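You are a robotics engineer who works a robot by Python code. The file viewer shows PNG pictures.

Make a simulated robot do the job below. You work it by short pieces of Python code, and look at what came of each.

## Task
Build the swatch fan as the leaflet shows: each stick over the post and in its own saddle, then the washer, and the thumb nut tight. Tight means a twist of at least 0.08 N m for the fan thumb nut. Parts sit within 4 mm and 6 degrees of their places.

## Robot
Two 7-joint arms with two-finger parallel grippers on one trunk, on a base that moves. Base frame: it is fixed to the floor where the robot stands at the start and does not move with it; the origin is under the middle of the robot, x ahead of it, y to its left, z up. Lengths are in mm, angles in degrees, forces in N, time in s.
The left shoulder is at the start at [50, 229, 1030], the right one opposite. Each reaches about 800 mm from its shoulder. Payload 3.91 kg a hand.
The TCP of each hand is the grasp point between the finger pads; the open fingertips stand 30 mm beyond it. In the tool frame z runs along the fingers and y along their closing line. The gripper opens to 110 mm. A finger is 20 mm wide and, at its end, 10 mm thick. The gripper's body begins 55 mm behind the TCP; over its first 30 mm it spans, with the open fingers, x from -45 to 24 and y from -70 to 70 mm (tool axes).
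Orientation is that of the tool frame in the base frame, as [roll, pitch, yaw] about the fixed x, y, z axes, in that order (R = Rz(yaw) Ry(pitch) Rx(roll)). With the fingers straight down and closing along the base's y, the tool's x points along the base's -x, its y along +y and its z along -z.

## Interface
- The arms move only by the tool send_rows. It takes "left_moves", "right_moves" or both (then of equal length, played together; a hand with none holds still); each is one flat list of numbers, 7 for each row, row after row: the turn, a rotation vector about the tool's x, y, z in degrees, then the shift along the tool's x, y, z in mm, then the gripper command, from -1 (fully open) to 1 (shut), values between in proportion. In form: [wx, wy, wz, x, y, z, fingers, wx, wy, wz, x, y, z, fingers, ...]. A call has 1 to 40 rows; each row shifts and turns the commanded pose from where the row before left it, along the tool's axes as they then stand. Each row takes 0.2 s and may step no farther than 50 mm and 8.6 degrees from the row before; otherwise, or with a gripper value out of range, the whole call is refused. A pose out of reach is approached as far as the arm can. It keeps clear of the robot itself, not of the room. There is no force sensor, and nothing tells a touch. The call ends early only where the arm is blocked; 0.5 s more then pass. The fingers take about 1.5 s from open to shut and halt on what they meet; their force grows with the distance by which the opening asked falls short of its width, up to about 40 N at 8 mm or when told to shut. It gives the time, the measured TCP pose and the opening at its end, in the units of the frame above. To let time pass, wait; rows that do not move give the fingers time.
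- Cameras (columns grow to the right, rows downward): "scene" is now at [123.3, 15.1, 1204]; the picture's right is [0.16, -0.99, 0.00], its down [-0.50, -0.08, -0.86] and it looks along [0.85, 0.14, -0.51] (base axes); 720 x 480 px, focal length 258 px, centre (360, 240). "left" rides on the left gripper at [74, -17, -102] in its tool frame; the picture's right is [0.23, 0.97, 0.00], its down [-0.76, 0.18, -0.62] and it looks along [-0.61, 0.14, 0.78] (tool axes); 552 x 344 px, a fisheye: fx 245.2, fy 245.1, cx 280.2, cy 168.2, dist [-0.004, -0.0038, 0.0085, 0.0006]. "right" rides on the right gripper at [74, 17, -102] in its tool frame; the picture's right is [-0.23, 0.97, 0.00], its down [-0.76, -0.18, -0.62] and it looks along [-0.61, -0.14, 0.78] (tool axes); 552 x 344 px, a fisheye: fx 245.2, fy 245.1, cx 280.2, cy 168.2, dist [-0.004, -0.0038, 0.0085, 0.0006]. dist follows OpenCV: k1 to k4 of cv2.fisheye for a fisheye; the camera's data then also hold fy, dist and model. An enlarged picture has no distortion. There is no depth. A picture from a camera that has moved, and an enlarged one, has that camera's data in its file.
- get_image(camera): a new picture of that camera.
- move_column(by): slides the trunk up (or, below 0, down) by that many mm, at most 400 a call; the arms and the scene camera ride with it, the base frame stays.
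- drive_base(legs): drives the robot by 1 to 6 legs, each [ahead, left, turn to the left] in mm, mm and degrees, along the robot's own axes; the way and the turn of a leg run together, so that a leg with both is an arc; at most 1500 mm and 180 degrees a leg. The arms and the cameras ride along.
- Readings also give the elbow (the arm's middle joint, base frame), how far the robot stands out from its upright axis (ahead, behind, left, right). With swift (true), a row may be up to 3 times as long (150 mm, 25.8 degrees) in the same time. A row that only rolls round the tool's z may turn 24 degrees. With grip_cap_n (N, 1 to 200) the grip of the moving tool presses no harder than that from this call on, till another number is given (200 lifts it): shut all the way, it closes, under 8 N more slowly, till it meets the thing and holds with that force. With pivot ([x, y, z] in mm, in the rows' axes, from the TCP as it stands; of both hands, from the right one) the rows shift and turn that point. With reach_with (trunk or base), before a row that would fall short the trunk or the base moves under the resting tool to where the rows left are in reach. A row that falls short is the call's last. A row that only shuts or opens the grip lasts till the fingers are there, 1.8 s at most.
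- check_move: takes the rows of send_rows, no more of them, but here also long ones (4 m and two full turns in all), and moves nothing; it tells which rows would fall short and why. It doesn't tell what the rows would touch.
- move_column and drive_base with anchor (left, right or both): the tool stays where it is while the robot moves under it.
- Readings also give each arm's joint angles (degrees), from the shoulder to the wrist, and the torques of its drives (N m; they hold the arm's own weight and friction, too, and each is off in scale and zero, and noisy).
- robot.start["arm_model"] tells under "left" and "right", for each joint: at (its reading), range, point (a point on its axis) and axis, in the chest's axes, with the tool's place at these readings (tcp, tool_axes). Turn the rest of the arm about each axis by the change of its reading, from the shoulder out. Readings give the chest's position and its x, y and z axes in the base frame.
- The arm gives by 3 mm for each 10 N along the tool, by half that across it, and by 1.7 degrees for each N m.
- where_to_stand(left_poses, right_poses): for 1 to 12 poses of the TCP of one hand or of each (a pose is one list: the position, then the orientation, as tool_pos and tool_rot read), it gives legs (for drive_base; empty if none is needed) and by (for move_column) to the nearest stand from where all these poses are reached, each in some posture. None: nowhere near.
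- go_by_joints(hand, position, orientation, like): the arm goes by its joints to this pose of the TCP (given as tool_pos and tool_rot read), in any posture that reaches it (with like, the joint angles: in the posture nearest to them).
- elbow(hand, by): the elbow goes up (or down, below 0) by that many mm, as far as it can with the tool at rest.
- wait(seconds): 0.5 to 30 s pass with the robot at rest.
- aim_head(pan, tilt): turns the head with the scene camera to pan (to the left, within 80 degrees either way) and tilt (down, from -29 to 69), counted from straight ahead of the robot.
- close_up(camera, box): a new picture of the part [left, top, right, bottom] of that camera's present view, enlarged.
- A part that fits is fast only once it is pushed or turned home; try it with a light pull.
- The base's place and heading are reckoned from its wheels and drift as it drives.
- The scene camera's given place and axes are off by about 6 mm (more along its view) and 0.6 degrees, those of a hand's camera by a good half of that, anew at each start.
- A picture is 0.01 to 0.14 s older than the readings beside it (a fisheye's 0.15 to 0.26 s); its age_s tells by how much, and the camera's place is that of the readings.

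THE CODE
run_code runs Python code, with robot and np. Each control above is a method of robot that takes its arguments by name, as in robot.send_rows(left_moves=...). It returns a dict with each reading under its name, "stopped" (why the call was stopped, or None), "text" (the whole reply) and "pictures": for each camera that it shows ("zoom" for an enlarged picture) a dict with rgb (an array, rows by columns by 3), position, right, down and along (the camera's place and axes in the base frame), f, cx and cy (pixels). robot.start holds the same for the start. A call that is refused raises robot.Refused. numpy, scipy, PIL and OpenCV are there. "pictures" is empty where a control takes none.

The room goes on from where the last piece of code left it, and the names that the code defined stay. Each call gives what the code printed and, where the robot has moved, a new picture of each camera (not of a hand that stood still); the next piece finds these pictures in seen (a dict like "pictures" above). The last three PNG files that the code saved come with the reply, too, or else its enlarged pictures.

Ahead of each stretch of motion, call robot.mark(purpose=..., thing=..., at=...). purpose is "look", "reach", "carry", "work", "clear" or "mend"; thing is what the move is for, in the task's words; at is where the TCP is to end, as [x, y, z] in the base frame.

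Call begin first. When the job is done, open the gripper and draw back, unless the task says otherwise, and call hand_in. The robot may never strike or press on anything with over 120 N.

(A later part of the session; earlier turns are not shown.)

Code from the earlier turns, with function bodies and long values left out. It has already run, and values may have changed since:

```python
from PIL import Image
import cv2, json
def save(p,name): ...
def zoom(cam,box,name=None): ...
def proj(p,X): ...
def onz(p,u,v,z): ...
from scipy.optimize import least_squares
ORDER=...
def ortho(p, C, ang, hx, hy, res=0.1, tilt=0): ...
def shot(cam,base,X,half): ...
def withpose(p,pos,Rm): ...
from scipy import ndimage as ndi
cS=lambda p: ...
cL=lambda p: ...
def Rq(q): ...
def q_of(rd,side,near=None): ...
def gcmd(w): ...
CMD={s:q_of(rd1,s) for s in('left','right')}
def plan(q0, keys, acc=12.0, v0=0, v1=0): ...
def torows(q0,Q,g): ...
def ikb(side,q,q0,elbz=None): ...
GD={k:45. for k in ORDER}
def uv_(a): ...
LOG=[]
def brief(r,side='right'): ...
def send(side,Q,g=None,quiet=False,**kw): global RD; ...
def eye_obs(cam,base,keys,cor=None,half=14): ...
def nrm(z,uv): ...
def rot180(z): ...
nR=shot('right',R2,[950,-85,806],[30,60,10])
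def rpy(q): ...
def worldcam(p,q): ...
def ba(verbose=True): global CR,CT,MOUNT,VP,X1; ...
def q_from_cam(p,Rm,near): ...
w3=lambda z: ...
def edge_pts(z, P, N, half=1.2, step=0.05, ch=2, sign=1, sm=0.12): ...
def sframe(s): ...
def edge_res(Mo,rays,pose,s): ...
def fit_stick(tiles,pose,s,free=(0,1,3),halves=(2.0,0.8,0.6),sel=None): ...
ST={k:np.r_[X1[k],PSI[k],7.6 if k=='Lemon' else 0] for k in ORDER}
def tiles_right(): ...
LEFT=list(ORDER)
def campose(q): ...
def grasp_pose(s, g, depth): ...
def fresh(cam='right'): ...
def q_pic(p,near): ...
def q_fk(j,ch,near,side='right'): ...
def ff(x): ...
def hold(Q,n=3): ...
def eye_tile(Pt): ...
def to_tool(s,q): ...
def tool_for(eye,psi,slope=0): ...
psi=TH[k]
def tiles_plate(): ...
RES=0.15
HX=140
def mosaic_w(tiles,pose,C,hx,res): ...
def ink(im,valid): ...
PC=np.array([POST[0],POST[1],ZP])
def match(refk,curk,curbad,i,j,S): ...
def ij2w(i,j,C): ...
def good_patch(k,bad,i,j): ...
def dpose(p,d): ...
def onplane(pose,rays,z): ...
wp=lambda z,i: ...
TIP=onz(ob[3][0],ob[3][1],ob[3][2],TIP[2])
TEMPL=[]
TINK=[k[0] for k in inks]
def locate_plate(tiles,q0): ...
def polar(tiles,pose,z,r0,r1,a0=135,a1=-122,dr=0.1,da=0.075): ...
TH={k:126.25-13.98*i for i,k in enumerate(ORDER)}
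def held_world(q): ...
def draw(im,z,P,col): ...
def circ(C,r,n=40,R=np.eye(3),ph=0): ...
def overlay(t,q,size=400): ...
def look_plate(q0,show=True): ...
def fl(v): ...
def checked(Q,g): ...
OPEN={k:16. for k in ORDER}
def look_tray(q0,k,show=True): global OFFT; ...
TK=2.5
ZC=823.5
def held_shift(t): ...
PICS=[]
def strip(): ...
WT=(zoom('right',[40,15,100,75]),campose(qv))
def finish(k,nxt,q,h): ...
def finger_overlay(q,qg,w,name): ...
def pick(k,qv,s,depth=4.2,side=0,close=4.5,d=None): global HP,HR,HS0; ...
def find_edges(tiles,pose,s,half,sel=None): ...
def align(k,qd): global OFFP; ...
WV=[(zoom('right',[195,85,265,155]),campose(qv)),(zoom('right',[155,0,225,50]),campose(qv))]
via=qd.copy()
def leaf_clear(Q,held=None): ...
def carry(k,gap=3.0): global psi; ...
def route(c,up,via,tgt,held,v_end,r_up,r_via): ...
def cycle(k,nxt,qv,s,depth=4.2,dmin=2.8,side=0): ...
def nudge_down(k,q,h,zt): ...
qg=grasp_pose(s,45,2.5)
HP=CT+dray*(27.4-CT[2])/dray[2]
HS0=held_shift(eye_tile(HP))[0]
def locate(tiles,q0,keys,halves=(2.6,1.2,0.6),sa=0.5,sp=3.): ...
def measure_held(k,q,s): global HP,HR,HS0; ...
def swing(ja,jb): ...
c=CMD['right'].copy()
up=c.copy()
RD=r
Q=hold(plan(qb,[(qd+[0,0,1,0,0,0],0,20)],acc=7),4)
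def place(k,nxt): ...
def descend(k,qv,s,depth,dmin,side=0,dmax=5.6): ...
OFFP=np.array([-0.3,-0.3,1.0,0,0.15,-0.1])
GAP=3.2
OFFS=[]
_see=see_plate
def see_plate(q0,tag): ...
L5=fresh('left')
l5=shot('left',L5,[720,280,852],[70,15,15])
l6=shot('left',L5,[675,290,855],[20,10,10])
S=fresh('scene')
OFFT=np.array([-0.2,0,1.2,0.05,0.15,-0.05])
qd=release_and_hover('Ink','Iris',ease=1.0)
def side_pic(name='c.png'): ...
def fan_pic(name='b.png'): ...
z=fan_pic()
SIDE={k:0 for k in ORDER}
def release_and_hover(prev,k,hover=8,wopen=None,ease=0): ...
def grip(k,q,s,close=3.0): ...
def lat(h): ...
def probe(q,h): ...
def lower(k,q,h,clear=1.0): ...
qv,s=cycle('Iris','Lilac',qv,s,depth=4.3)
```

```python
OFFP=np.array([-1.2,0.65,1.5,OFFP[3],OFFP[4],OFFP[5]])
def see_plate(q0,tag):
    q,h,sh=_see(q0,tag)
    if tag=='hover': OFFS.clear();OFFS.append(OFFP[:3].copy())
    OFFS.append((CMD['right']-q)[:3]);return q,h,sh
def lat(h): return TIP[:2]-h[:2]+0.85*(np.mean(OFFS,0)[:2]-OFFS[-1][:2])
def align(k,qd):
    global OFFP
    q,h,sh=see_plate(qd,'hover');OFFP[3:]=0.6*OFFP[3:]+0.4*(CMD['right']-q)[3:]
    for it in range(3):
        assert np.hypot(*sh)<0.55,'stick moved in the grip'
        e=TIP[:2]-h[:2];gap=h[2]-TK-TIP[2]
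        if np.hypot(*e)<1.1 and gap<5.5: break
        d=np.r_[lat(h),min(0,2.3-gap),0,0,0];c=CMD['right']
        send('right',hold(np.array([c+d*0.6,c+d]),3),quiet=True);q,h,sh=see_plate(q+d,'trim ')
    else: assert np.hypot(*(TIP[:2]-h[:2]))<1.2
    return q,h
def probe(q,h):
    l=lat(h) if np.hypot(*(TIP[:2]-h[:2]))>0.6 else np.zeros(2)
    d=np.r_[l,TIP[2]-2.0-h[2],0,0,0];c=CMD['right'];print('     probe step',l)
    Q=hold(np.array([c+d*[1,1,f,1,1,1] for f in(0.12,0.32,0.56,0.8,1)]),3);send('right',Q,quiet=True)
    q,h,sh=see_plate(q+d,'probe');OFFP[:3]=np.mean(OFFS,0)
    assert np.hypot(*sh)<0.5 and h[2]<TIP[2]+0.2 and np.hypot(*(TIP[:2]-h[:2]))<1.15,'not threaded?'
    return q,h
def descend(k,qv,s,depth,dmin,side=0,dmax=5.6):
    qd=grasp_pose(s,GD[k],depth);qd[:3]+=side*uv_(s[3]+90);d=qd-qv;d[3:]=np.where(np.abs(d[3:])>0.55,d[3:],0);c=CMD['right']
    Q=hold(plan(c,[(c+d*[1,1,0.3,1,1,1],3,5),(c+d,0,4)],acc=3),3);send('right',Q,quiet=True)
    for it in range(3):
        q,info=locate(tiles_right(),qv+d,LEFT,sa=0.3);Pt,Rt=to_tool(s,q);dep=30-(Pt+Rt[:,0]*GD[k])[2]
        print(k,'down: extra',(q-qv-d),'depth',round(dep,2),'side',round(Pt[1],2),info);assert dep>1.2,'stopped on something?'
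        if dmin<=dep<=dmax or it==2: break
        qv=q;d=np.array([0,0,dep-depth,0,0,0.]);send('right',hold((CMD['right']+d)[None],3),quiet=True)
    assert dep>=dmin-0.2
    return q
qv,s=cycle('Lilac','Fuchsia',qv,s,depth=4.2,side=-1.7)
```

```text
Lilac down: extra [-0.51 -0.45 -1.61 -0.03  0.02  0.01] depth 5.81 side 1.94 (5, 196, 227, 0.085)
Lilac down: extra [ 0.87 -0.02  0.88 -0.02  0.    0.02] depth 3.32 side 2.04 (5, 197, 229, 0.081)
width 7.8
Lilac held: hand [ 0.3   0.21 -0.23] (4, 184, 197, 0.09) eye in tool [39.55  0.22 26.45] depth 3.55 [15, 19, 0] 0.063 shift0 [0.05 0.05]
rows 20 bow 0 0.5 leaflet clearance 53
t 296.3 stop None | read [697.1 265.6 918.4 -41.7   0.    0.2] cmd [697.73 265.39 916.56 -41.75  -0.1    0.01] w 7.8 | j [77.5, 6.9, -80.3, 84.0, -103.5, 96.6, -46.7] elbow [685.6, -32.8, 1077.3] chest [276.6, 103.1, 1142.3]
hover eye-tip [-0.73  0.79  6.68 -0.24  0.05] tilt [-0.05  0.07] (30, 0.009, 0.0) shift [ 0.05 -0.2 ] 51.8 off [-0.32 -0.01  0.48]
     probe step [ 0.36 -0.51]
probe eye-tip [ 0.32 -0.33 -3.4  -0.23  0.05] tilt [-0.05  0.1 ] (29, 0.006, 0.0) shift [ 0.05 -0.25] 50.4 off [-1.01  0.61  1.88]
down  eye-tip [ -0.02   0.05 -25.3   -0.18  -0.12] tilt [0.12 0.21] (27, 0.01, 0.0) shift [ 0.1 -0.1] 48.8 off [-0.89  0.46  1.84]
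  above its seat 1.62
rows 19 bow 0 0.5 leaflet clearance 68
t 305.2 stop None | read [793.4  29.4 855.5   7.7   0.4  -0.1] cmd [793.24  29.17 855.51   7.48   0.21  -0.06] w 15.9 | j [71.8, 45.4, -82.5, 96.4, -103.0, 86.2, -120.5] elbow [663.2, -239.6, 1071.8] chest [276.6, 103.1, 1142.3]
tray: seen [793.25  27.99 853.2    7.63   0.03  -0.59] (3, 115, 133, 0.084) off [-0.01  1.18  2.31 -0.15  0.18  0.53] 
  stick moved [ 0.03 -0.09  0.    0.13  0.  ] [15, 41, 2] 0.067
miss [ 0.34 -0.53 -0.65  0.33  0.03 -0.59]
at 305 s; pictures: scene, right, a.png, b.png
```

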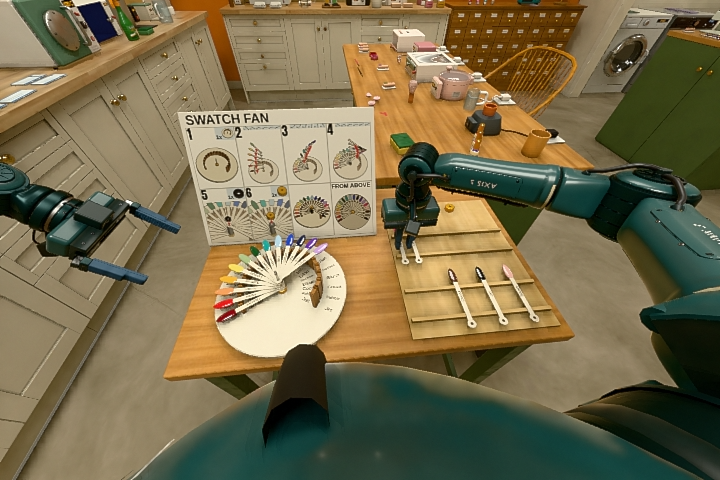

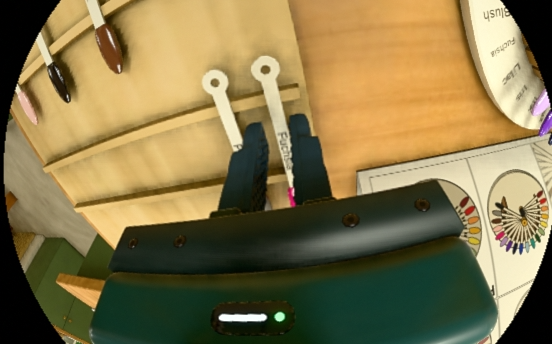

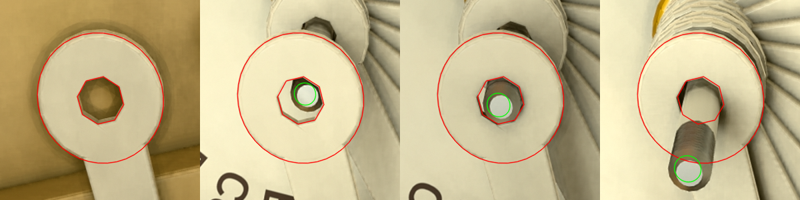

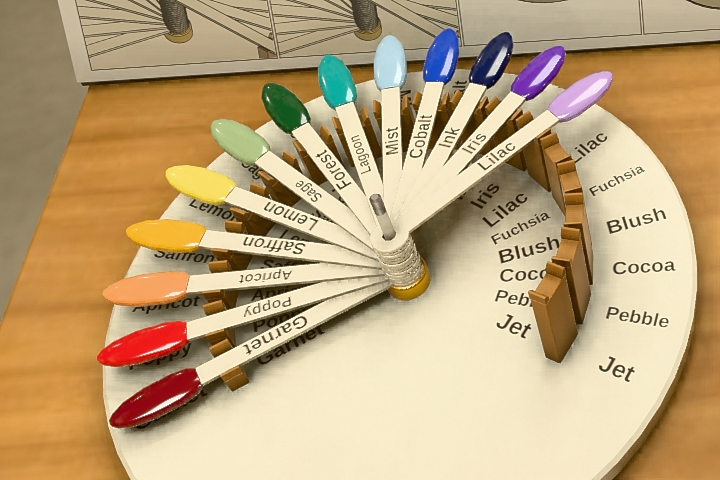

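```python
XP={};PH=21
def local_ortho(tiles,pose,C,half):
    xs=np.arange(-half,half+1)*RES;G=np.stack([C[0]+xs[None,:]+0*xs[:,None],C[1]-xs[:,None]+0*xs[None,:],np.full((len(xs),len(xs)),C[2])],-1)
    c=(G-pose[0])@pose[1]
    if c[...,2].min()<20: return None
    nx,ny=c[...,0]/c[...,2],c[...,1]/c[...,2]
    for t in sorted(tiles,key=lambda t:-t['f']):
        u=(t['f']*nx+t['cx']).astype(np.float32);v=(t['f']*ny+t['cy']).astype(np.float32);H,W=t['rgb'].shape[:2]
        if u.min()>1 and v.min()>1 and u.max()<W-2 and v.max()<H-2:
            return cv2.GaussianBlur(cv2.remap(np.asarray(t['rgb']).astype(np.float32),u,v,cv2.INTER_LINEAR),(0,0),1.2)
def add_patches(tiles,q,n):
    pose=campose(q)
    for i in range(n):
        for r_ in np.arange(46,76,4.):
            if (i,r_) in XP: continue
            C=np.r_[TIP[:2],ZC+TK*(i+1)]+r_*uv_(TH[ORDER[i]]);im=local_ortho(tiles,pose,C,PH)
            if im is None or (im[...,2]>im[...,0]).any() or ((im[...,0]-im[...,2])>0.62*im[...,0]).mean()>0.02: continue
            g=im[...,:2].mean(-1);k=1-g/np.percentile(g,95)
            if np.percentile(g,95)<120 or not 0.12<(k>0.35).mean()<0.6: continue
            gy,gx=np.gradient(k);ev=np.linalg.eigvalsh([[np.mean(gx*gx),np.mean(gx*gy)],[np.mean(gx*gy),np.mean(gy*gy)]])
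            if ev[0]>0.25*ev[1]: XP[i,r_]=(C,g.astype(np.float32))
def tiles_plate():
    return [zoom('right',b) for b in([110,0,230,110],[200,0,330,120],[130,70,260,190],[270,0,390,110],[280,70,400,190],[330,0,450,130])]
def locate_plate(tiles,q0):
    global LASTT
    q=np.array(q0,float);LASTT=tiles
    for S in(24,6):
        pose=campose(q);k,bad=ink(*mosaic_w(tiles,pose,PC,HX,RES));W=[];Rr=[]
        for i,j,a in TEMPL:
            m=match(TINK[a],k,bad,i,j,S)
            if m: W.append(ij2w(i,j,PC));Rr.append((ij2w(*m,PC)-pose[0])@pose[1])
        n1=len(W)
        for C,g in XP.values():
            im=local_ortho(tiles,pose,C,PH+S)
            if im is None: continue
            c=cv2.matchTemplate(im[...,:2].mean(-1).astype(np.float32),g,cv2.TM_CCOEFF_NORMED);a,b=np.unravel_index(c.argmax(),c.shape)
            if c[a,b]<0.9 or a in(0,2*S) or b in(0,2*S): continue
            da=0.5*(c[a-1,b]-c[a+1,b])/(c[a-1,b]-2*c[a,b]+c[a+1,b]);db=0.5*(c[a,b-1]-c[a,b+1])/(c[a,b-1]-2*c[a,b]+c[a,b+1])
            W.append(C);Rr.append((C+RES*np.array([b+db-S,-(a+da-S),0])-pose[0])@pose[1])
        W=np.array(W);Rr=np.array(Rr);sg=np.where(np.arange(len(W))<n1,0.05,0.1)[:,None]
        f=lambda x:np.r_[((onplane(campose(q+x),Rr,W[:,2])-W[:,:2])/sg).ravel(),(q+x-q0)/[3,3,3,.5,.5,.5]]
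        x=least_squares(f,np.zeros(6),loss='soft_l1').x;s=least_squares(f,x,loss='cauchy');q=q+s.x
    e=(s.fun[:-6].reshape(-1,2)*sg).ravel()
    return q,(len(W),round(float(np.median(np.abs(e))),3),n1)
def see_plate(q0,tag):
    T=tiles_plate();q,info=locate_plate(T,q0);h=held_world(q);et=eye_tile(HP);sh,sc=held_shift(et);sh=sh-HS0
    print(tag,'eye-tip',h-np.r_[TIP,psi,0],'tilt',q[4:],info,'shift',sh,sc,'off',(CMD['right']-q)[:3]);PICS.append(overlay(et,q,300))
    assert info[0]>14 and info[1]<0.06
    if tag=='hover': OFFS.clear();OFFS.append(OFFP[:3].copy())
    if tag in('hover','probe'): add_patches(T,q,17-len(LEFT))
    OFFS.append((CMD['right']-q)[:3]);return q,h,sh
_locate=locate
def locate(tiles,q0,keys,halves=(2.6,1.2,0.6),sa=0.5,sp=3.):
    q0=np.array(q0,float);q0[4:]=q_of(RD,'right')[4:]+[-0.08,0.1]
    q=q0.copy()
    for h in halves:
        pose=campose(q);dat=[(k,*find_edges(tiles,pose,ST[k],h)) for k in keys];dat=[d for d in dat if len(d[1])>5]
        fr=[0,1,2,3]
        def f(x):
            t=q.copy();t[fr]+=x;p=campose(t);return np.concatenate([edge_res(d[1],d[2],p,ST[d[0]])/0.08 for d in dat]+[np.repeat((t-q0)[:4]/np.array([sp,sp,sp,0.5]),9)])
        s=least_squares(f,np.zeros(4),loss='cauchy' if h<2 else 'soft_l1');q[fr]+=s.x
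    e=s.fun[:-36]*0.08;inl=np.abs(e)<0.2
    return q,(len(dat),int(inl.sum()),len(e),round(float(np.sqrt(np.mean(e[inl]**2))),3) if inl.any() else 9)
def descend(k,qv,s,depth,dmin,side=0,dmax=6.2):
    qd=grasp_pose(s,GD[k],depth);qd[:3]+=side*uv_(s[3]+90);d=qd-qv;d[3:]=np.where(np.abs(d[3:])>0.55,d[3:],0);c=CMD['right']
    Q=hold(plan(c,[(c+d*[1,1,0.3,1,1,1],3,5),(c+d,0,4)],acc=3),3);send('right',Q,quiet=True)
    for it in range(3):
        q,info=locate(tiles_right(),qv+d,LEFT);Pt,Rt=to_tool(s,q);dep=30-(Pt+Rt[:,0]*GD[k])[2]
        print(k,'down: extra',(q-qv-d),'depth',round(dep,2),'side',round(Pt[1],2),info);assert dep>1.2,'stopped on something?'
        if dmin<=dep<=dmax or it==2: break
        qv=q;d=np.array([0,0,dep-depth,0,0,0.]);send('right',hold((CMD['right']+d)[None],3),quiet=True)
    assert dep>=dmin-0.2
    return q
qv,s,T=look_tray(qv,'Fuchsia')
qv,s=cycle('Fuchsia','Blush',qv,s,depth=4.3);print(len(XP))
```

```text
tray: seen [793.18  27.7  853.87   7.57   0.32  -0.  ] (3, 111, 133, 0.076) off [ 0.06  1.47  1.64 -0.09 -0.11 -0.06] 
  stick moved [-0.05 -0.07  0.    0.09  0.  ] [15, 42, 2] 0.073
Fuchsia down: extra [ 0.02  0.55 -0.82  0.01  0.    0.  ] depth 5.12 side -0.42 (3, 103, 130, 0.086)
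width 7.8
Fuchsia held: hand [0. 0. 0.] (2, 50, 71, 0.066) eye in tool [38.77  0.05 25.1 ] depth 4.9 [15, 23, 0] 0.074 shift0 [0.05 0.05]
rows 20 bow 0 0.5 leaflet clearance 42
t 312.8 stop None | read [690.8 259.1 917.  -55.5   0.2  -0.3] cmd [690.62 259.44 914.79 -55.63   0.24  -0.01] w 7.8 | j [77.2, 8.1, -80.5, 86.5, -102.9, 96.6, -31.4] elbow [686.4, -39.3, 1075.9] chest [276.6, 103.1, 1142.3]
hover eye-tip [-1.12 -0.58  7.7  -0.04 -0.21] tilt [ 0.53 -0.03] (18, 0.008, 18) shift [-0.1  -0.15] 50.3 off [ 0.25  1.08 -0.57]
trim  eye-tip [-0.18  0.41  3.75 -0.06 -0.2 ] tilt [ 0.52 -0.03] (62, 0.005, 19) shift [-0.05 -0.15] 53.0 off [-0.02  0.39  0.47]
     probe step [0. 0.]
probe eye-tip [ 0.15  0.24 -2.82 -0.1  -0.07] tilt [ 0.39 -0.02] (65, 0.009, 21) shift [ 0.1  -0.25] 50.3 off [-0.29  0.53  1.2 ]
down  eye-tip [ -0.31  -0.61 -20.45  -0.28  -0.31] tilt [0.63 0.11] (62, 0.011, 20) shift [0.2 0.1] 47.5 off [0.16 1.39 0.2 ]
  above its seat 3.96
rows 25 bow 0 0.5 leaflet clearance 114
t 324.4 stop None | read [ 663.1 -210.7  856.3    7.3   -0.3    0.1] cmd [ 662.85 -212.79  855.48    7.27   -0.11   -0.06] w 16.1 | j [59.4, 98.1, -82.8, 126.7, -101.0, 68.8, -140.0] elbow [458.1, -404.6, 1156.9] chest [276.7, 103.1, 1142.3]
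tray: seen [ 662.66 -214.1   853.44    7.4    -0.38    0.2 ] (3, 213, 222, 0.093) off [ 0.18  1.31  2.03 -0.13  0.27 -0.26] 
  stick moved [-0.12 -0.08  0.    0.16  0.  ] [15, 43, 3] 0.083
miss [-0.13  0.16 -0.39  0.04 -0.38  0.2 ]
44
at 324 s; pictures: scene, right, a.png, b.png
```

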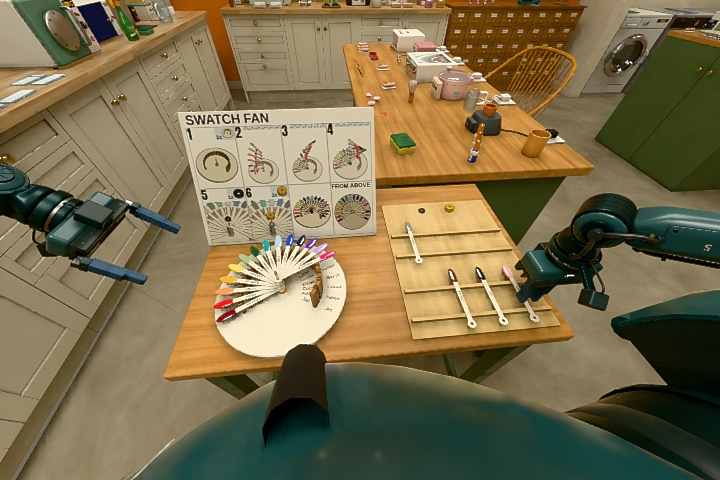

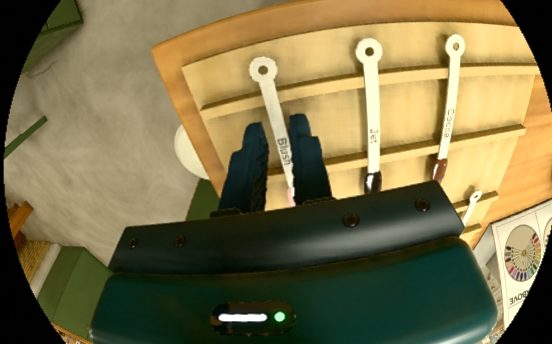

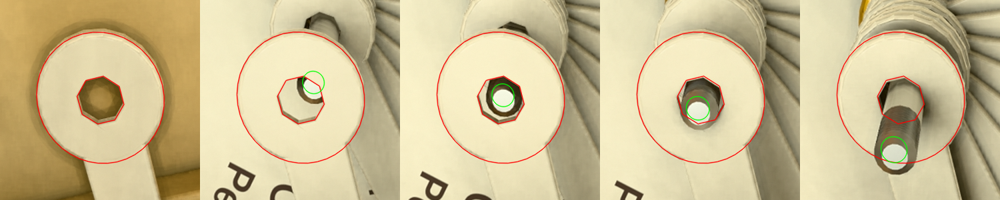

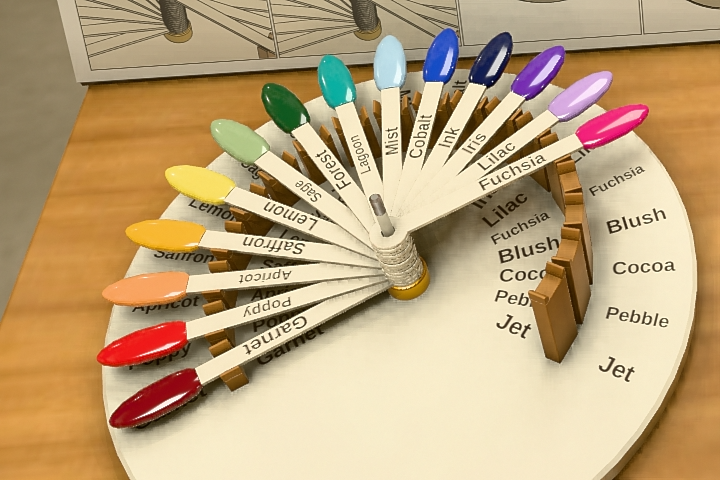

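```python
def find_circle(t,pose,C,rad,rng=1.2,arc=None):
    z=withpose(t,*pose);an=np.radians(np.arange(0,360,8) if arc is None else arc);N=np.c_[np.cos(an),np.sin(an),0*an];tt=np.arange(-rng*1.5,rng*1.5+.01,0.04)
    uv=proj(z,(np.array(C)+(rad+tt)[None,:,None]*N[:,None]).reshape(-1,3));img=np.asarray(t['rgb']).astype(float).mean(-1)
    v=ndi.map_coordinates(img,[uv[:,1],uv[:,0]],order=1,mode='nearest').reshape(len(an),-1)
    g=np.minimum(np.abs(ndi.gaussian_filter1d(v,2.5,axis=1,order=1))/0.04,150)
    ds=np.arange(-rng,rng+.01,0.04);DX,DY=np.meshgrid(ds,ds,indexing='ij');sc=np.zeros(DX.shape)
    for i in range(len(an)):
        dn=DX*N[i,0]+DY*N[i,1];dt=-DX*N[i,1]+DY*N[i,0];sc+=np.interp(dn+np.sqrt(np.maximum(rad**2-dt**2,0))-rad,tt,g[i])
    a,b=np.unravel_index(sc.argmax(),sc.shape);return np.array([ds[a],ds[b]]),round(sc.max()/len(an),1)
last=[l for l in LOG if l[0]=='right' and abs(l[1][3]-TH['Fuchsia'])<1][-1][1]
ql,info=locate_plate(LASTT,last-OFFP);print(ql,info)
dt,sc=find_circle(LASTT[1],campose(ql),TIP,1.5);print(dt,sc)
im,G=ortho(withpose(LASTT[1],*campose(ql)),TIP,0,6,6,0.03);cv2.circle(im,(200,200),50,(0,255,0),1);cv2.circle(im,(int(200+dt[0]/0.03),int(200-dt[1]/0.03)),50,(255,0,0),1);Image.fromarray(im).save('a.png')
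```

```text
[691.03 258.17 887.14 -55.77   0.63   0.11] (62, 0.011, 20)
[ 0.2 -0.8] 150.0
at 324 s; pictures: a.png
```

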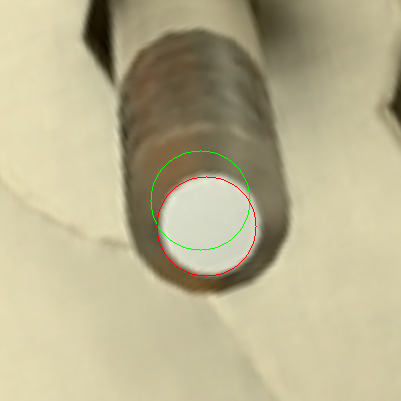

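```python
def locate_plate(tiles,q0,tipray=None,passes=(24,6)):
    global LASTT
    q=np.array(q0,float);LASTT=tiles
    for S in passes:
        pose=campose(q);k,bad=ink(*mosaic_w(tiles,pose,PC,HX,RES));W=[];Rr=[]
        for i,j,a in TEMPL:
            m=match(TINK[a],k,bad,i,j,S)
            if m: W.append(ij2w(i,j,PC));Rr.append((ij2w(*m,PC)-pose[0])@pose[1])
        n1=len(W)
        for C,g in XP.values():
            im=local_ortho(tiles,pose,C,PH+S)
            if im is None: continue
            c=cv2.matchTemplate(im[...,:2].mean(-1).astype(np.float32),g,cv2.TM_CCOEFF_NORMED);a,b=np.unravel_index(c.argmax(),c.shape)
            if c[a,b]<0.9 or a in(0,2*S) or b in(0,2*S): continue
            da=0.5*(c[a-1,b]-c[a+1,b])/(c[a-1,b]-2*c[a,b]+c[a+1,b]);db=0.5*(c[a,b-1]-c[a,b+1])/(c[a,b-1]-2*c[a,b]+c[a,b+1])
            W.append(C);Rr.append((C+RES*np.array([b+db-S,-(a+da-S),0])-pose[0])@pose[1])
        n2=len(W)
        if tipray is not None: W+=[TIP]*20;Rr+=[tipray]*20
        W=np.array(W);Rr=np.array(Rr);sg=np.where(np.arange(len(W))<n1,0.05,0.1)[:,None]
        f=lambda x:np.r_[((onplane(campose(q+x),Rr,W[:,2])-W[:,:2])/sg).ravel(),(q+x-q0)/[3,3,3,.5,.5,.5]]
        x=least_squares(f,np.zeros(6)).x if tipray is not None and not XP else np.zeros(6)
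        x=least_squares(f,x,loss='soft_l1').x;s=least_squares(f,x,loss='cauchy');q=q+s.x
    e=(s.fun[:-6].reshape(-1,2)*sg)
    if tipray is not None: print('   tip residual',e[-1])
    return q,(n2,round(float(np.median(np.abs(e[:n2]))),3),n1)
pose=campose(ql);tr=(TIP+np.r_[dt,0]-pose[0])@pose[1]
XPold=XP;XP={}
q_a,info=locate_plate(LASTT,ql);print('letters only',q_a,info,onplane(campose(q_a),tr[None],TIP[2])-TIP[:2])
q_b,info=locate_plate(LASTT,ql,tr);print('with tip',q_b,info)
print('cmd',last,'read',[l for l in LOG if l[0]=='right' and abs(l[1][3]-TH['Fuchsia'])<1][-1][2])
print([ (l[1][:3].round(1).tolist()) for l in LOG[-8:]])
```

```text
letters only [691.07 258.36 886.8  -55.79   0.44  -0.05] (20, 0.007, 20) [[ 0.22 -0.46]]
   tip residual [ 0. -0.]
with tip [690.84 258.76 886.84 -55.8    0.09  -0.08] (20, 0.004, 20)
cmd [691.19 259.56 887.34 -55.63   0.24  -0.01] read [689.3 259.7 889.1 -55.7   0.3  -0.1]
[[792.9, 30.0, 843.2], [792.9, 30.0, 843.2], [690.6, 259.4, 914.8], [691.3, 259.7, 911.9], [691.3, 259.7, 906.1], [691.2, 259.6, 887.3], [691.2, 259.6, 887.3], [662.8, -212.8, 855.5]]
at 324 s; pictures: none, as the robot has not moved
```

```python
XP={};add_patches(LASTT,q_b,13);print(len(XP))
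def see_plate(q0,tag):
    T=tiles_plate();q,info=locate_plate(T,q0);et=eye_tile(HP);h=held_world(q)
    pose=campose(q);tp=onplane(pose,((TIP-pose[0])@pose[1])[None],h[2])[0];note=''
    if h[2]<TIP[2] or np.hypot(*(tp-h[:2]))<1.2:
        dt,sc=find_circle(et,pose,TIP,1.5,rng=0.9);note='tip seen %s %s'%(dt,sc)
        if h[2]<TIP[2] and sc>60 and np.abs(dt).max()<0.85:
            q,info=locate_plate(T,q,(TIP+np.r_[dt,0]-pose[0])@pose[1],passes=(6,));h=held_world(q);add_patches(T,q,17-len(LEFT))
    sh,sc=held_shift(et);sh=sh-HS0
    print(tag,'eye-tip',h-np.r_[TIP,psi,0],'tilt',q[4:],info,'shift',sh,'off',(CMD['right']-q)[:3],note);PICS.append(overlay(et,q,300))
    assert info[0]>14 and info[1]<0.08
    if tag=='hover': OFFS.clear();OFFS.append(OFFP[:3].copy())
    OFFS.append((CMD['right']-q)[:3]);return q,h,sh
OFFP[:3]=[-0.4,0.6,1.0]
qv,s=cycle('Blush','Cocoa',qv,s,depth=4.3);print(len(XP))
```

```text
44
Blush down: extra [-0.47 -0.39 -0.23 -0.04 -0.1   0.  ] depth 4.53 side 0.13 (3, 200, 213, 0.097)
width 7.9
Blush held: hand [0. 0. 0.] (2, 153, 156, 0.087) eye in tool [38.65  0.12 25.15] depth 4.85 [12, 20, 0] 0.077 shift0 [-0.05 -0.  ]
rows 25 bow 0 0.5 leaflet clearance 138
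t 333.0 stop None | read [681.9 254.9 915.5 -69.4  -0.7   0.1] cmd [682.35 255.64 915.09 -69.59  -0.64   0.2 ] w 7.9 | j [78.1, 8.8, -82.4, 89.2, -102.2, 96.2, -15.1] elbow [687.8, -43.7, 1082.7] chest [276.6, 103.1, 1142.4]
hover eye-tip [-1.57 -0.93  5.05 -0.03  0.64] tilt [-1.12  0.2 ] (48, 0.009, 12) shift [ 0.05 -0.1 ] off [1.3  1.27 1.22] 
trim  eye-tip [-0.78  0.65  4.64 -0.03  0.66] tilt [-1.14  0.23] (52, 0.009, 14) shift [ 0.1  -0.15] off [1.37 0.33 1.37] 
     probe step [ 0.26 -0.31]
   tip residual [-0.    0.01]
probe eye-tip [ 0.5   0.27 -1.38  0.03  0.37] tilt [-0.85  0.16] (52, 0.015, 14) shift [0.15 0.  ] off [0.23 0.5  0.95] tip seen [-0.14  0.3 ] 150.0
   tip residual [-0.01 -0.  ]
down  eye-tip [ -0.19   0.39 -17.17   0.01   0.44] tilt [-0.92  0.18] (63, 0.011, 18) shift [0.15 0.1 ] off [ 0.78  0.23 -0.31] tip seen [-0.02 -0.02] 150.0
  above its seat 4.75
   tip residual [-0.01 -0.  ]
lower eye-tip [  0.1    0.55 -19.15  -0.     0.5 ] tilt [-0.98  0.14] (67, 0.01, 18) shift [0.15 0.1 ] off [0.5  0.05 0.43] tip seen [-0.02 -0.02] 150.0
  above its seat 2.77
rows 23 bow 0 0.5 leaflet clearance 127
t 345.1 stop None | read [645.3 -85.9 857.3   7.3   0.1  -0.6] cmd [646.5  -86.   855.89   7.18   0.27  -0.26] w 15.8 | j [65.7, 76.9, -85.9, 134.4, -107.8, 80.6, -111.9] elbow [554.3, -364.2, 1105.3] chest [276.6, 103.1, 1142.4]
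tray: seen [645.34 -87.41 856.11   7.22   0.02  -0.5 ] (2, 117, 131, 0.083) off [ 1.16  1.41 -0.22 -0.04  0.25  0.24] 
  stick moved [ 0.06 -0.01  0.    0.06  0.  ] [15, 42, 2] 0.075
miss [-0.98 -0.1   2.26 -0.09  0.02 -0.5 ]
56
at 345 s; pictures: scene, right, a.png, b.png
```

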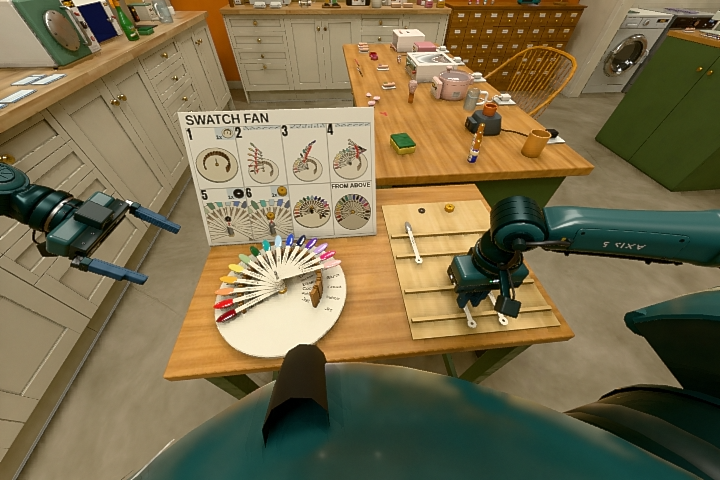

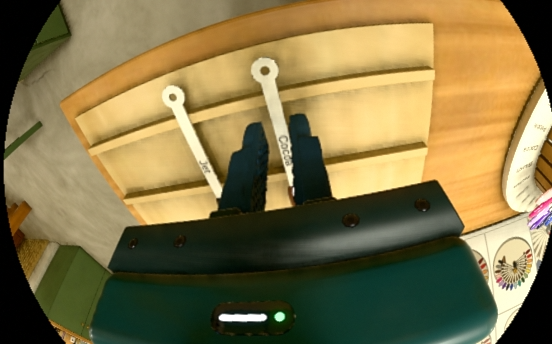

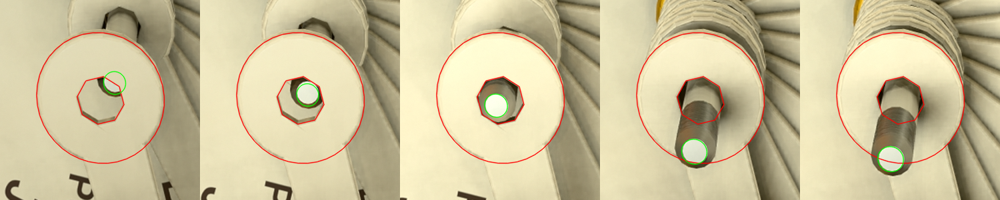

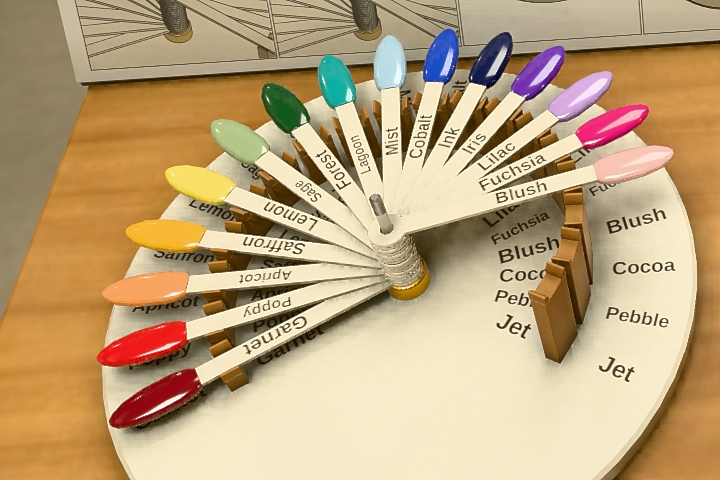

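```python
def see_plate(q0,tag):
    T=tiles_plate();q,info=locate_plate(T,q0);et=eye_tile(HP);h=held_world(q)
    pose=campose(q);tp=onplane(pose,((TIP-pose[0])@pose[1])[None],h[2])[0];note=''
    if h[2]<TIP[2] or np.hypot(*(tp-h[:2]))<2.0:
        dt,sc=find_circle(et,pose,TIP,1.5,rng=0.8);note='tip seen %s %s'%(dt,sc)
        if sc>(60 if h[2]<TIP[2] else 110) and np.abs(dt).max()<0.75:
            q,info=locate_plate(T,q,(TIP+np.r_[dt,0]-pose[0])@pose[1],passes=(6,));h=held_world(q);add_patches(T,q,17-len(LEFT))
    sh,sc=held_shift(et);sh=sh-HS0
    print(tag,'eye-tip',h-np.r_[TIP,psi,0],'tilt',q[4:],info,'shift',sh,'off',(CMD['right']-q)[:3],note);PICS.append(overlay(et,q,300))
    assert info[0]>14 and info[1]<0.08
    if tag=='hover': OFFS.clear();OFFS.append(OFFP[:3].copy())
    OFFS.append((CMD['right']-q)[:3]);return q,h,sh
OFFP[:]=[0.4,0.5,0.7,0,0.05,0]
qv,s=cycle('Cocoa','Pebble',qv,s,depth=4.1);print(len(XP))
```

```text
Cocoa down: extra [ 0.32 -0.24 -1.11 -0.02  0.    0.  ] depth 5.21 side 0.38 (2, 110, 130, 0.089)
width 7.6
Cocoa held: hand [0. 0. 0.] (1, 66, 77, 0.081) eye in tool [39.77  0.07 24.8 ] depth 5.2 [15, 22, 0] 0.069 shift0 [-0. -0.]
rows 24 bow 0 0.5 leaflet clearance 151
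t 353.5 stop None | read [672.1 252.1 915.5 -83.2   0.   -0.3] cmd [674.54 252.12 914.11 -83.45   0.07  -0.5 ] w 7.6 | j [80.0, 9.7, -83.7, 91.6, -99.6, 94.9, 0.6] elbow [691.1, -48.6, 1084.7] chest [278.2, 103.5, 1135.2]
hover eye-tip [-1.82 -0.81  5.68  0.25  0.37] tilt [-0.35 -0.14] (53, 0.021, 10) shift [ 0.05 -0.1 ] off [2.23 1.15 0.47] 
trim  eye-tip [ 0.26 -0.77  4.25  0.23  0.38] tilt [-0.36 -0.12] (53, 0.018, 10) shift [ 0.1  -0.05] off [1.21 1.65 1.01] tip seen [ 0.   -0.08] 100.4
     probe step [-0.2   0.31]
   tip residual [-0.02  0.  ]
probe eye-tip [ 0.59  0.05 -2.89  0.22  0.36] tilt [-0.34 -0.17] (53, 0.022, 10) shift [0.1 0.2] off [0.66 1.14 1.92] tip seen [-0.08  0.  ] 150.0
   tip residual [-0.01 -0.  ]
down  eye-tip [ -0.26  -0.26 -15.62   0.21   0.34] tilt [-0.32 -0.15] (51, 0.016, 5) shift [0.15 0.1 ] off [1.33 1.38 0.93] tip seen [-0.08  0.  ] 150.0
  above its seat 3.8
rows 24 bow 0 0.5 leaflet clearance 67
t 364.1 stop None | read [797.7  -2.9 853.    7.2   0.2   0.3] cmd [798.01  -1.88 853.62   7.28   0.25   0.24] w 16.0 | j [74.6, 50.8, -85.7, 98.1, -100.3, 83.7, -123.5] elbow [645.8, -261.1, 1081.0] chest [278.2, 103.5, 1135.2]
tray: seen [797.61  -4.7  852.67   7.41   0.12   0.4 ] (2, 67, 78, 0.073) off [ 0.4   2.82  0.95 -0.13  0.13 -0.16] 
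  stick moved [ 0.27 -0.13  0.    0.18  0.  ] [15, 41, 1] 0.066
miss [ 0.76 -1.41 -1.17  0.09  0.12  0.4 ]
62
at 364 s; pictures: scene, right, a.png, b.png
```

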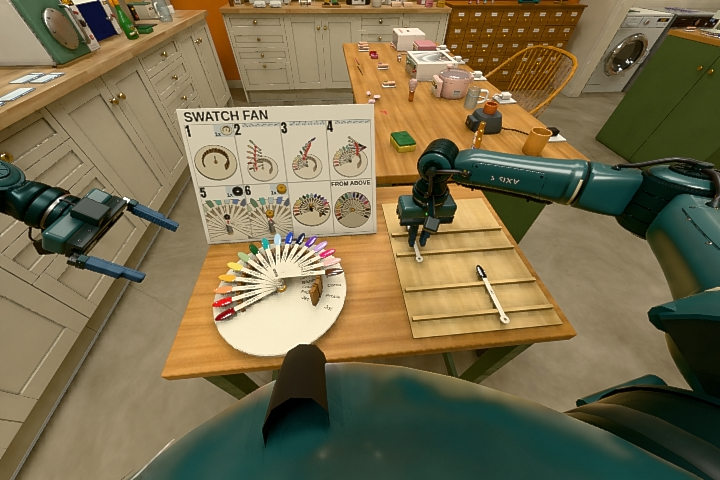

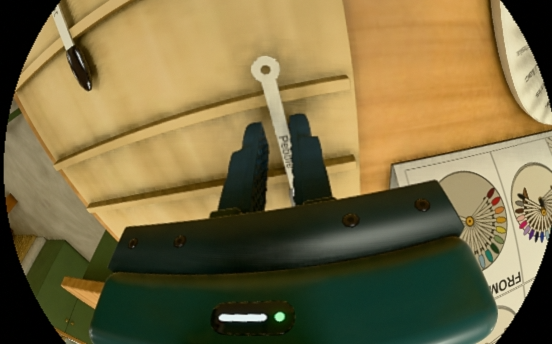

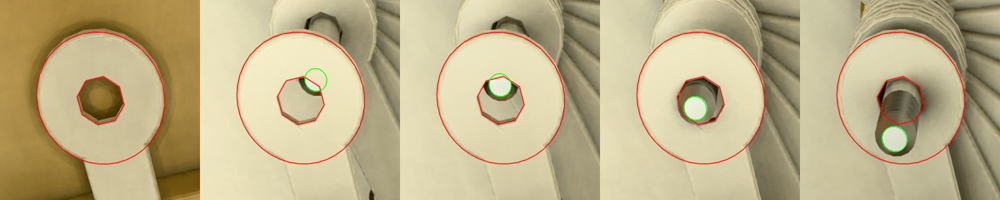

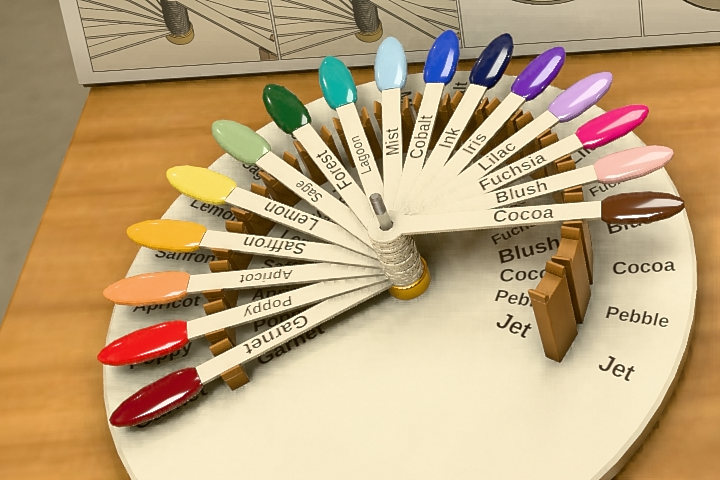

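```python
def descend(k,qv,s,depth,dmin,side=0,dmax=6.2):
    qd=grasp_pose(s,GD[k],depth);qd[:3]+=side*uv_(s[3]+90);d=qd-qv;d[3:]=np.where(np.abs(d[3:])>0.55,d[3:],0);c=CMD['right']
    Q=hold(plan(c,[(c+d*[1,1,0.3,1,1,1],3,5),(c+d,0,4)],acc=3),3);send('right',Q,quiet=True)
    for it in range(3):
        T=tiles_right()+[zoom('right',[235,35,305,125])]
        q,info=locate(T,qv+d,LEFT,sp=1.0);Pt,Rt=to_tool(s,q);dep=30-(Pt+Rt[:,0]*GD[k])[2]
        print(k,'down: extra',(q-qv-d),'depth',round(dep,2),'side',round(Pt[1],2),info,'read-seen z',round(RD['right_tool_pos'][2]-q[2],2),'cmd-seen z',round(CMD['right'][2]-q[2],2));assert dep>1.2,'stopped on something?'
        if dmin<=dep<=dmax or it==2: break
        qv=q;d=np.array([0,0,dep-depth,0,0,0.]);send('right',hold((CMD['right']+d)[None],3),quiet=True)
    assert dep>=dmin-0.2
    return q
OFFP[:3]=[1.3,1.2,1.0]
qv,s=cycle('Pebble','Jet',qv,s,depth=3.9);print(len(XP))
```

```text
Pebble down: extra [ 1.11  1.46 -0.48 -0.05  0.    0.  ] depth 4.39 side -1.58 (2, 67, 77, 0.077) read-seen z 3.04 cmd-seen z 1.43
width 7.9
Pebble held: hand [0. 0. 0.] (1, 10, 10, 0.035) eye in tool [40.44  0.13 25.69] depth 4.31 [15, 22, 0] 0.07 shift0 [-0. -0.]
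rows 25 bow 0 0.5 leaflet clearance 64
t 372.7 stop None | read [663.7 252.3 915.2 -97.3   0.2   0.2] cmd [665.22 252.2  915.22 -97.53   0.32   0.26] w 7.9 | j [78.8, 9.5, -83.2, 93.2, -101.0, 95.4, 16.2] elbow [689.9, -45.5, 1083.5] chest [276.6, 103.8, 1137.9]
   tip residual [-0.02  0.01]
hover eye-tip [0.02 0.29 4.78 0.15 0.27] tilt [-0.15  0.25] (43, 0.017, 2) shift [ 0.1  -0.05] off [1.09 0.81 1.73] tip seen [-0.2  0. ] 150.0
     probe step [0. 0.]
   tip residual [-0.02  0.01]
probe eye-tip [ 0.64 -0.06 -2.11  0.17  0.26] tilt [-0.14  0.29] (47, 0.014, 2) shift [ 0.15 -0.1 ] off [0.48 1.17 1.85] tip seen [-0.12  0.04] 150.0
   tip residual [-0.02  0.01]
down  eye-tip [  0.53   0.01 -13.58   0.15   0.25] tilt [-0.13  0.3 ] (48, 0.013, 2) shift [0.15 0.  ] off [0.37 1.07 1.01] tip seen [-0.12  0.  ] 150.0
  above its seat 3.34
rows 26 bow 0 0.5 leaflet clearance 151
t 382.6 stop None | read [ 656.2 -148.5  854.8    7.4    0.2   -0. ] cmd [ 654.95 -148.    854.79    7.14    0.13   -0.16] w 15.4 | j [65.2, 88.6, -86.2, 131.8, -104.7, 75.1, -125.9] elbow [503.8, -393.1, 1128.8] chest [276.6, 103.8, 1137.9]
tray: seen [ 655.36 -149.45  853.14    7.2     0.12    0.1 ] (1, 63, 68, 0.071) off [-0.42  1.45  1.65 -0.06  0.01 -0.26] 
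  stick moved [ 0.   -0.01  0.    0.03  0.  ] [15, 42, 4] 0.064
miss [ 0.81  1.37 -0.7  -0.08  0.12  0.1 ]
67
at 383 s; pictures: scene, right, a.png, b.png
```

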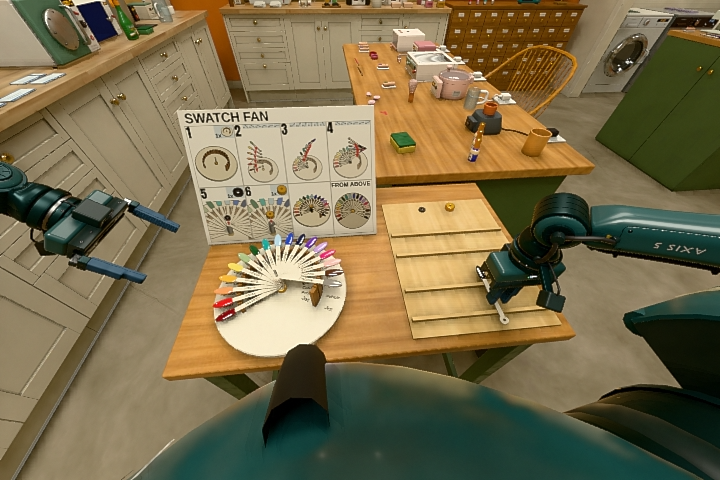

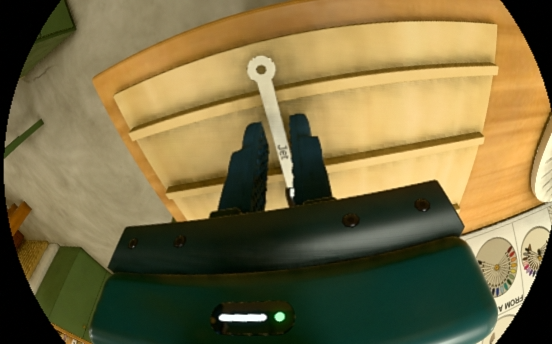

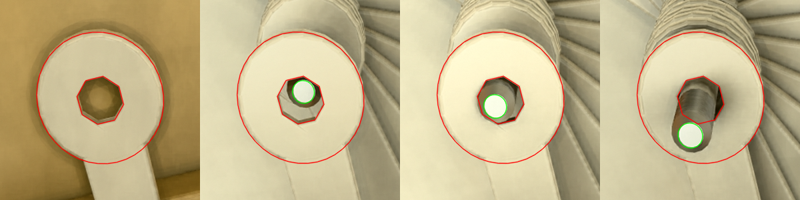

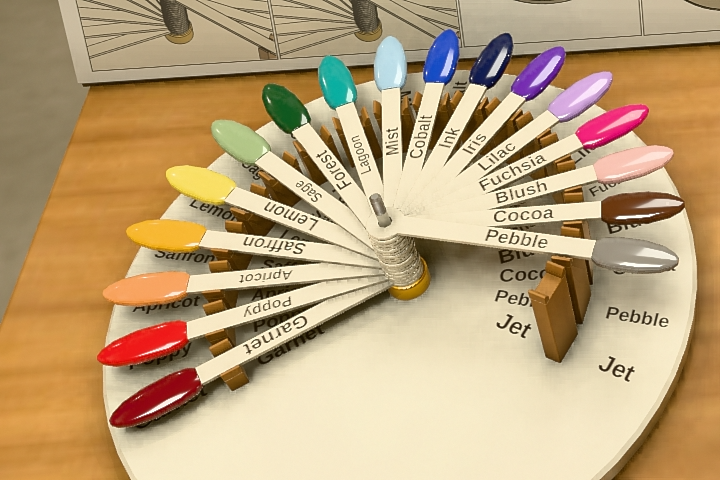

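```python
w0=withpose(WV[0][0],*WV[0][1]);w1=withpose(WT[0],*WT[1]);w2=withpose(nR,*VP[4])
n0=withpose(WV[1][0],*WV[1][1]);n1_=withpose(WV[2][0],*WV[2][1])
Wc=onz(w0,303,311,808);Nc=onz(n0,836-552,212,816);print(Wc,Nc)
rows=[np.hstack([ortho(z,Wc,0,18,18,0.08)[0] for z in(w0,w1,w2)]),np.hstack([ortho(z,Nc,0,18,18,0.08)[0] for z in(n0,n1_,w2)])]
im=np.vstack(rows)
for i in range(3):
    for j in range(2): cv2.drawMarker(im,(225+451*i,225+451*j),(255,0,0),cv2.MARKER_CROSS,10,1)
Image.fromarray(im).save('a.png');print([z['position'] for z in(w0,w1,w2,n1_)])
```

```text
[944.01 -40.43 808.  ] [ 954.48 -120.2   816.  ]
[array([ 902.43, -115.79,  960.58]), array([ 921.82, -200.79,  957.85]), array([ 614.53,   47.61, 1331.4 ]), array([932.06, -67.02, 953.28])]
at 383 s; pictures: a.png
```

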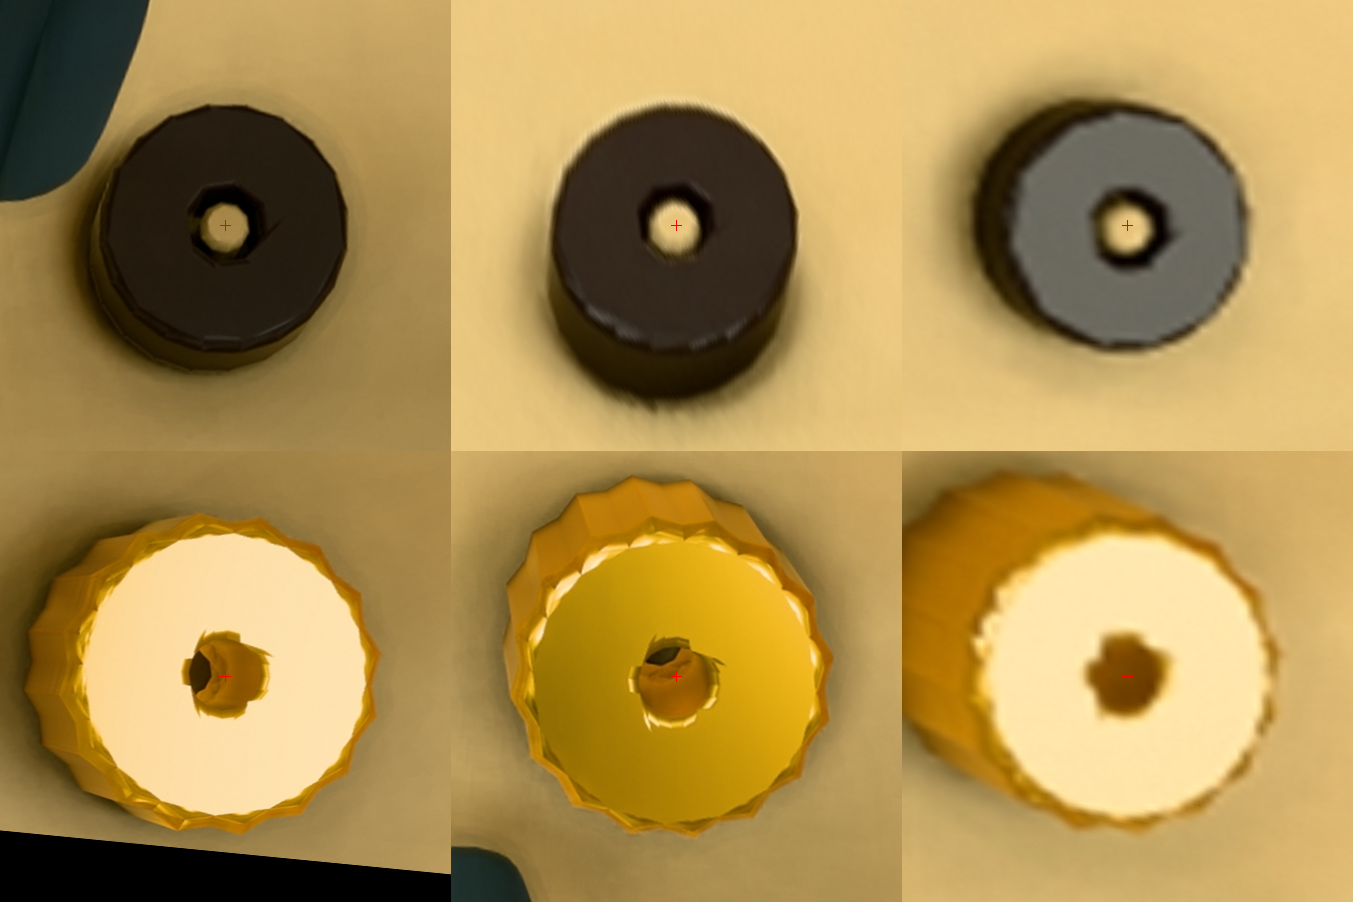

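```python
WASH=np.array([944.1,-40.6,807.6]);NUT=np.array([954.45,-120.3,815.4]);ZB=803.3
OFFP[:3]=[0.6,1.1,1.3]
try:
    q=descend('Jet',qv,s,3.9,2.8);q=grip('Jet',q,s)
    qd=carry('Jet',GAP);q,h=align('Jet',qd);q,h=probe(q,h);q,h=lower('Jet',q,h)
finally: Image.fromarray(np.hstack(PICS[-5:])).resize((200*len(PICS[-5:]),200)).save('a.png')
c=CMD['right'].copy();qd=np.array([WASH[0],WASH[1],WASH[2]+30+9,-35,0,0]);tgt=qd+[0,1,0.8,0,0.1,-0.1]
up=c.copy();up[2]=946;via=tgt.copy();via[2]+=45
Q=route(c,up,via,tgt,None,22,22,40);checked(np.vstack([c,Q]),gcmd(16))
robot.mark(purpose='clear',thing='Jet stick',at=fl(up[:3]))
send('right',c[None],gcmd(16),quiet=True)
robot.mark(purpose='reach',thing='washer',at=[944.1,-40.6,833.3])
send('right',Q,np.where(np.arange(len(Q))<6,gcmd(16),gcmd(29)))
fan_pic();wt=zoom('right',[235,85,325,175]);qg=CMD['right']-[0,1,0.8,0,0.1,-0.1]
im,G=ortho(withpose(wt,*campose(qg)),WASH,0,18,18,0.08);cv2.circle(im,(225,225),123,(255,0,0),1);Image.fromarray(im).save('c.png')
```

```text
Jet down: extra [ 0.27 -1.27  0.03  0.09  0.    0.  ] depth 3.87 side 1.24 (1, 52, 55, 0.086) read-seen z 2.93 cmd-seen z 1.62
width 7.6
Jet held: hand [0. 0. 0.] (0,) eye in tool [39.08  0.04 26.21] depth 3.79 [12, 14, 0] 0.076 shift0 [-0.   -0.05]
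rows 28 bow 0 0.5 leaflet clearance 161
t 391.8 stop None | read [ 654.4  256.2  915.6 -111.4    0.6    0.1] cmd [ 655.7   255.81  916.05 -111.57    0.43    0.02] w 7.6 | j [79.6, 8.8, -84.1, 94.1, -100.4, 94.6, 32.2] elbow [690.5, -42.2, 1083.1] chest [277.9, 103.5, 1137.2]
   tip residual [-0.  0.]
hover eye-tip [-0.51  1.55  4.76  0.01 -0.22] tilt [0.34 0.33] (46, 0.016, 3) shift [0.1  0.05] off [ 1.24 -0.4   2.39] tip seen [0. 0.] 139.5
   tip residual [-0.01 -0.  ]
trim  eye-tip [-0.35 -0.13  4.83 -0.02 -0.14] tilt [0.26 0.24] (47, 0.017, 2) shift [0.1  0.05] off [1.27 0.34 2.26] tip seen [-0.12 -0.04] 115.6
     probe step [0. 0.]
   tip residual [-0.02  0.01]
probe eye-tip [-0.27 -0.75  0.74  0.02 -0.4 ] tilt [0.52 0.21] (48, 0.016, 2) shift [0.1  0.05] off [ 1.21  1.09 -0.3 ] tip seen [-0.16  0.08] 150.0
Traceback (most recent call last):
  File "code77", line 6, in <module>
    qd=carry('Jet',GAP);q,h=align('Jet',qd);q,h=probe(q,h);q,h=lower('Jet',q,h)
                                                ~~~~~^^^^^
  File "code69", line 24, in probe
    assert np.hypot(*sh)<0.5 and h[2]<TIP[2]+0.2 and np.hypot(*(TIP[:2]-h[:2]))<1.15,'not threaded?'
           ^^^^^^^^^^^^^^^^^^^^^^^^^^^^^^^^^^^^^^^^^^^^^^^^^^^^^^^^^^^^^^^^^^^^^^^^^
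AssertionError: not threaded?
at 395 s; pictures: scene, right, a.png
```

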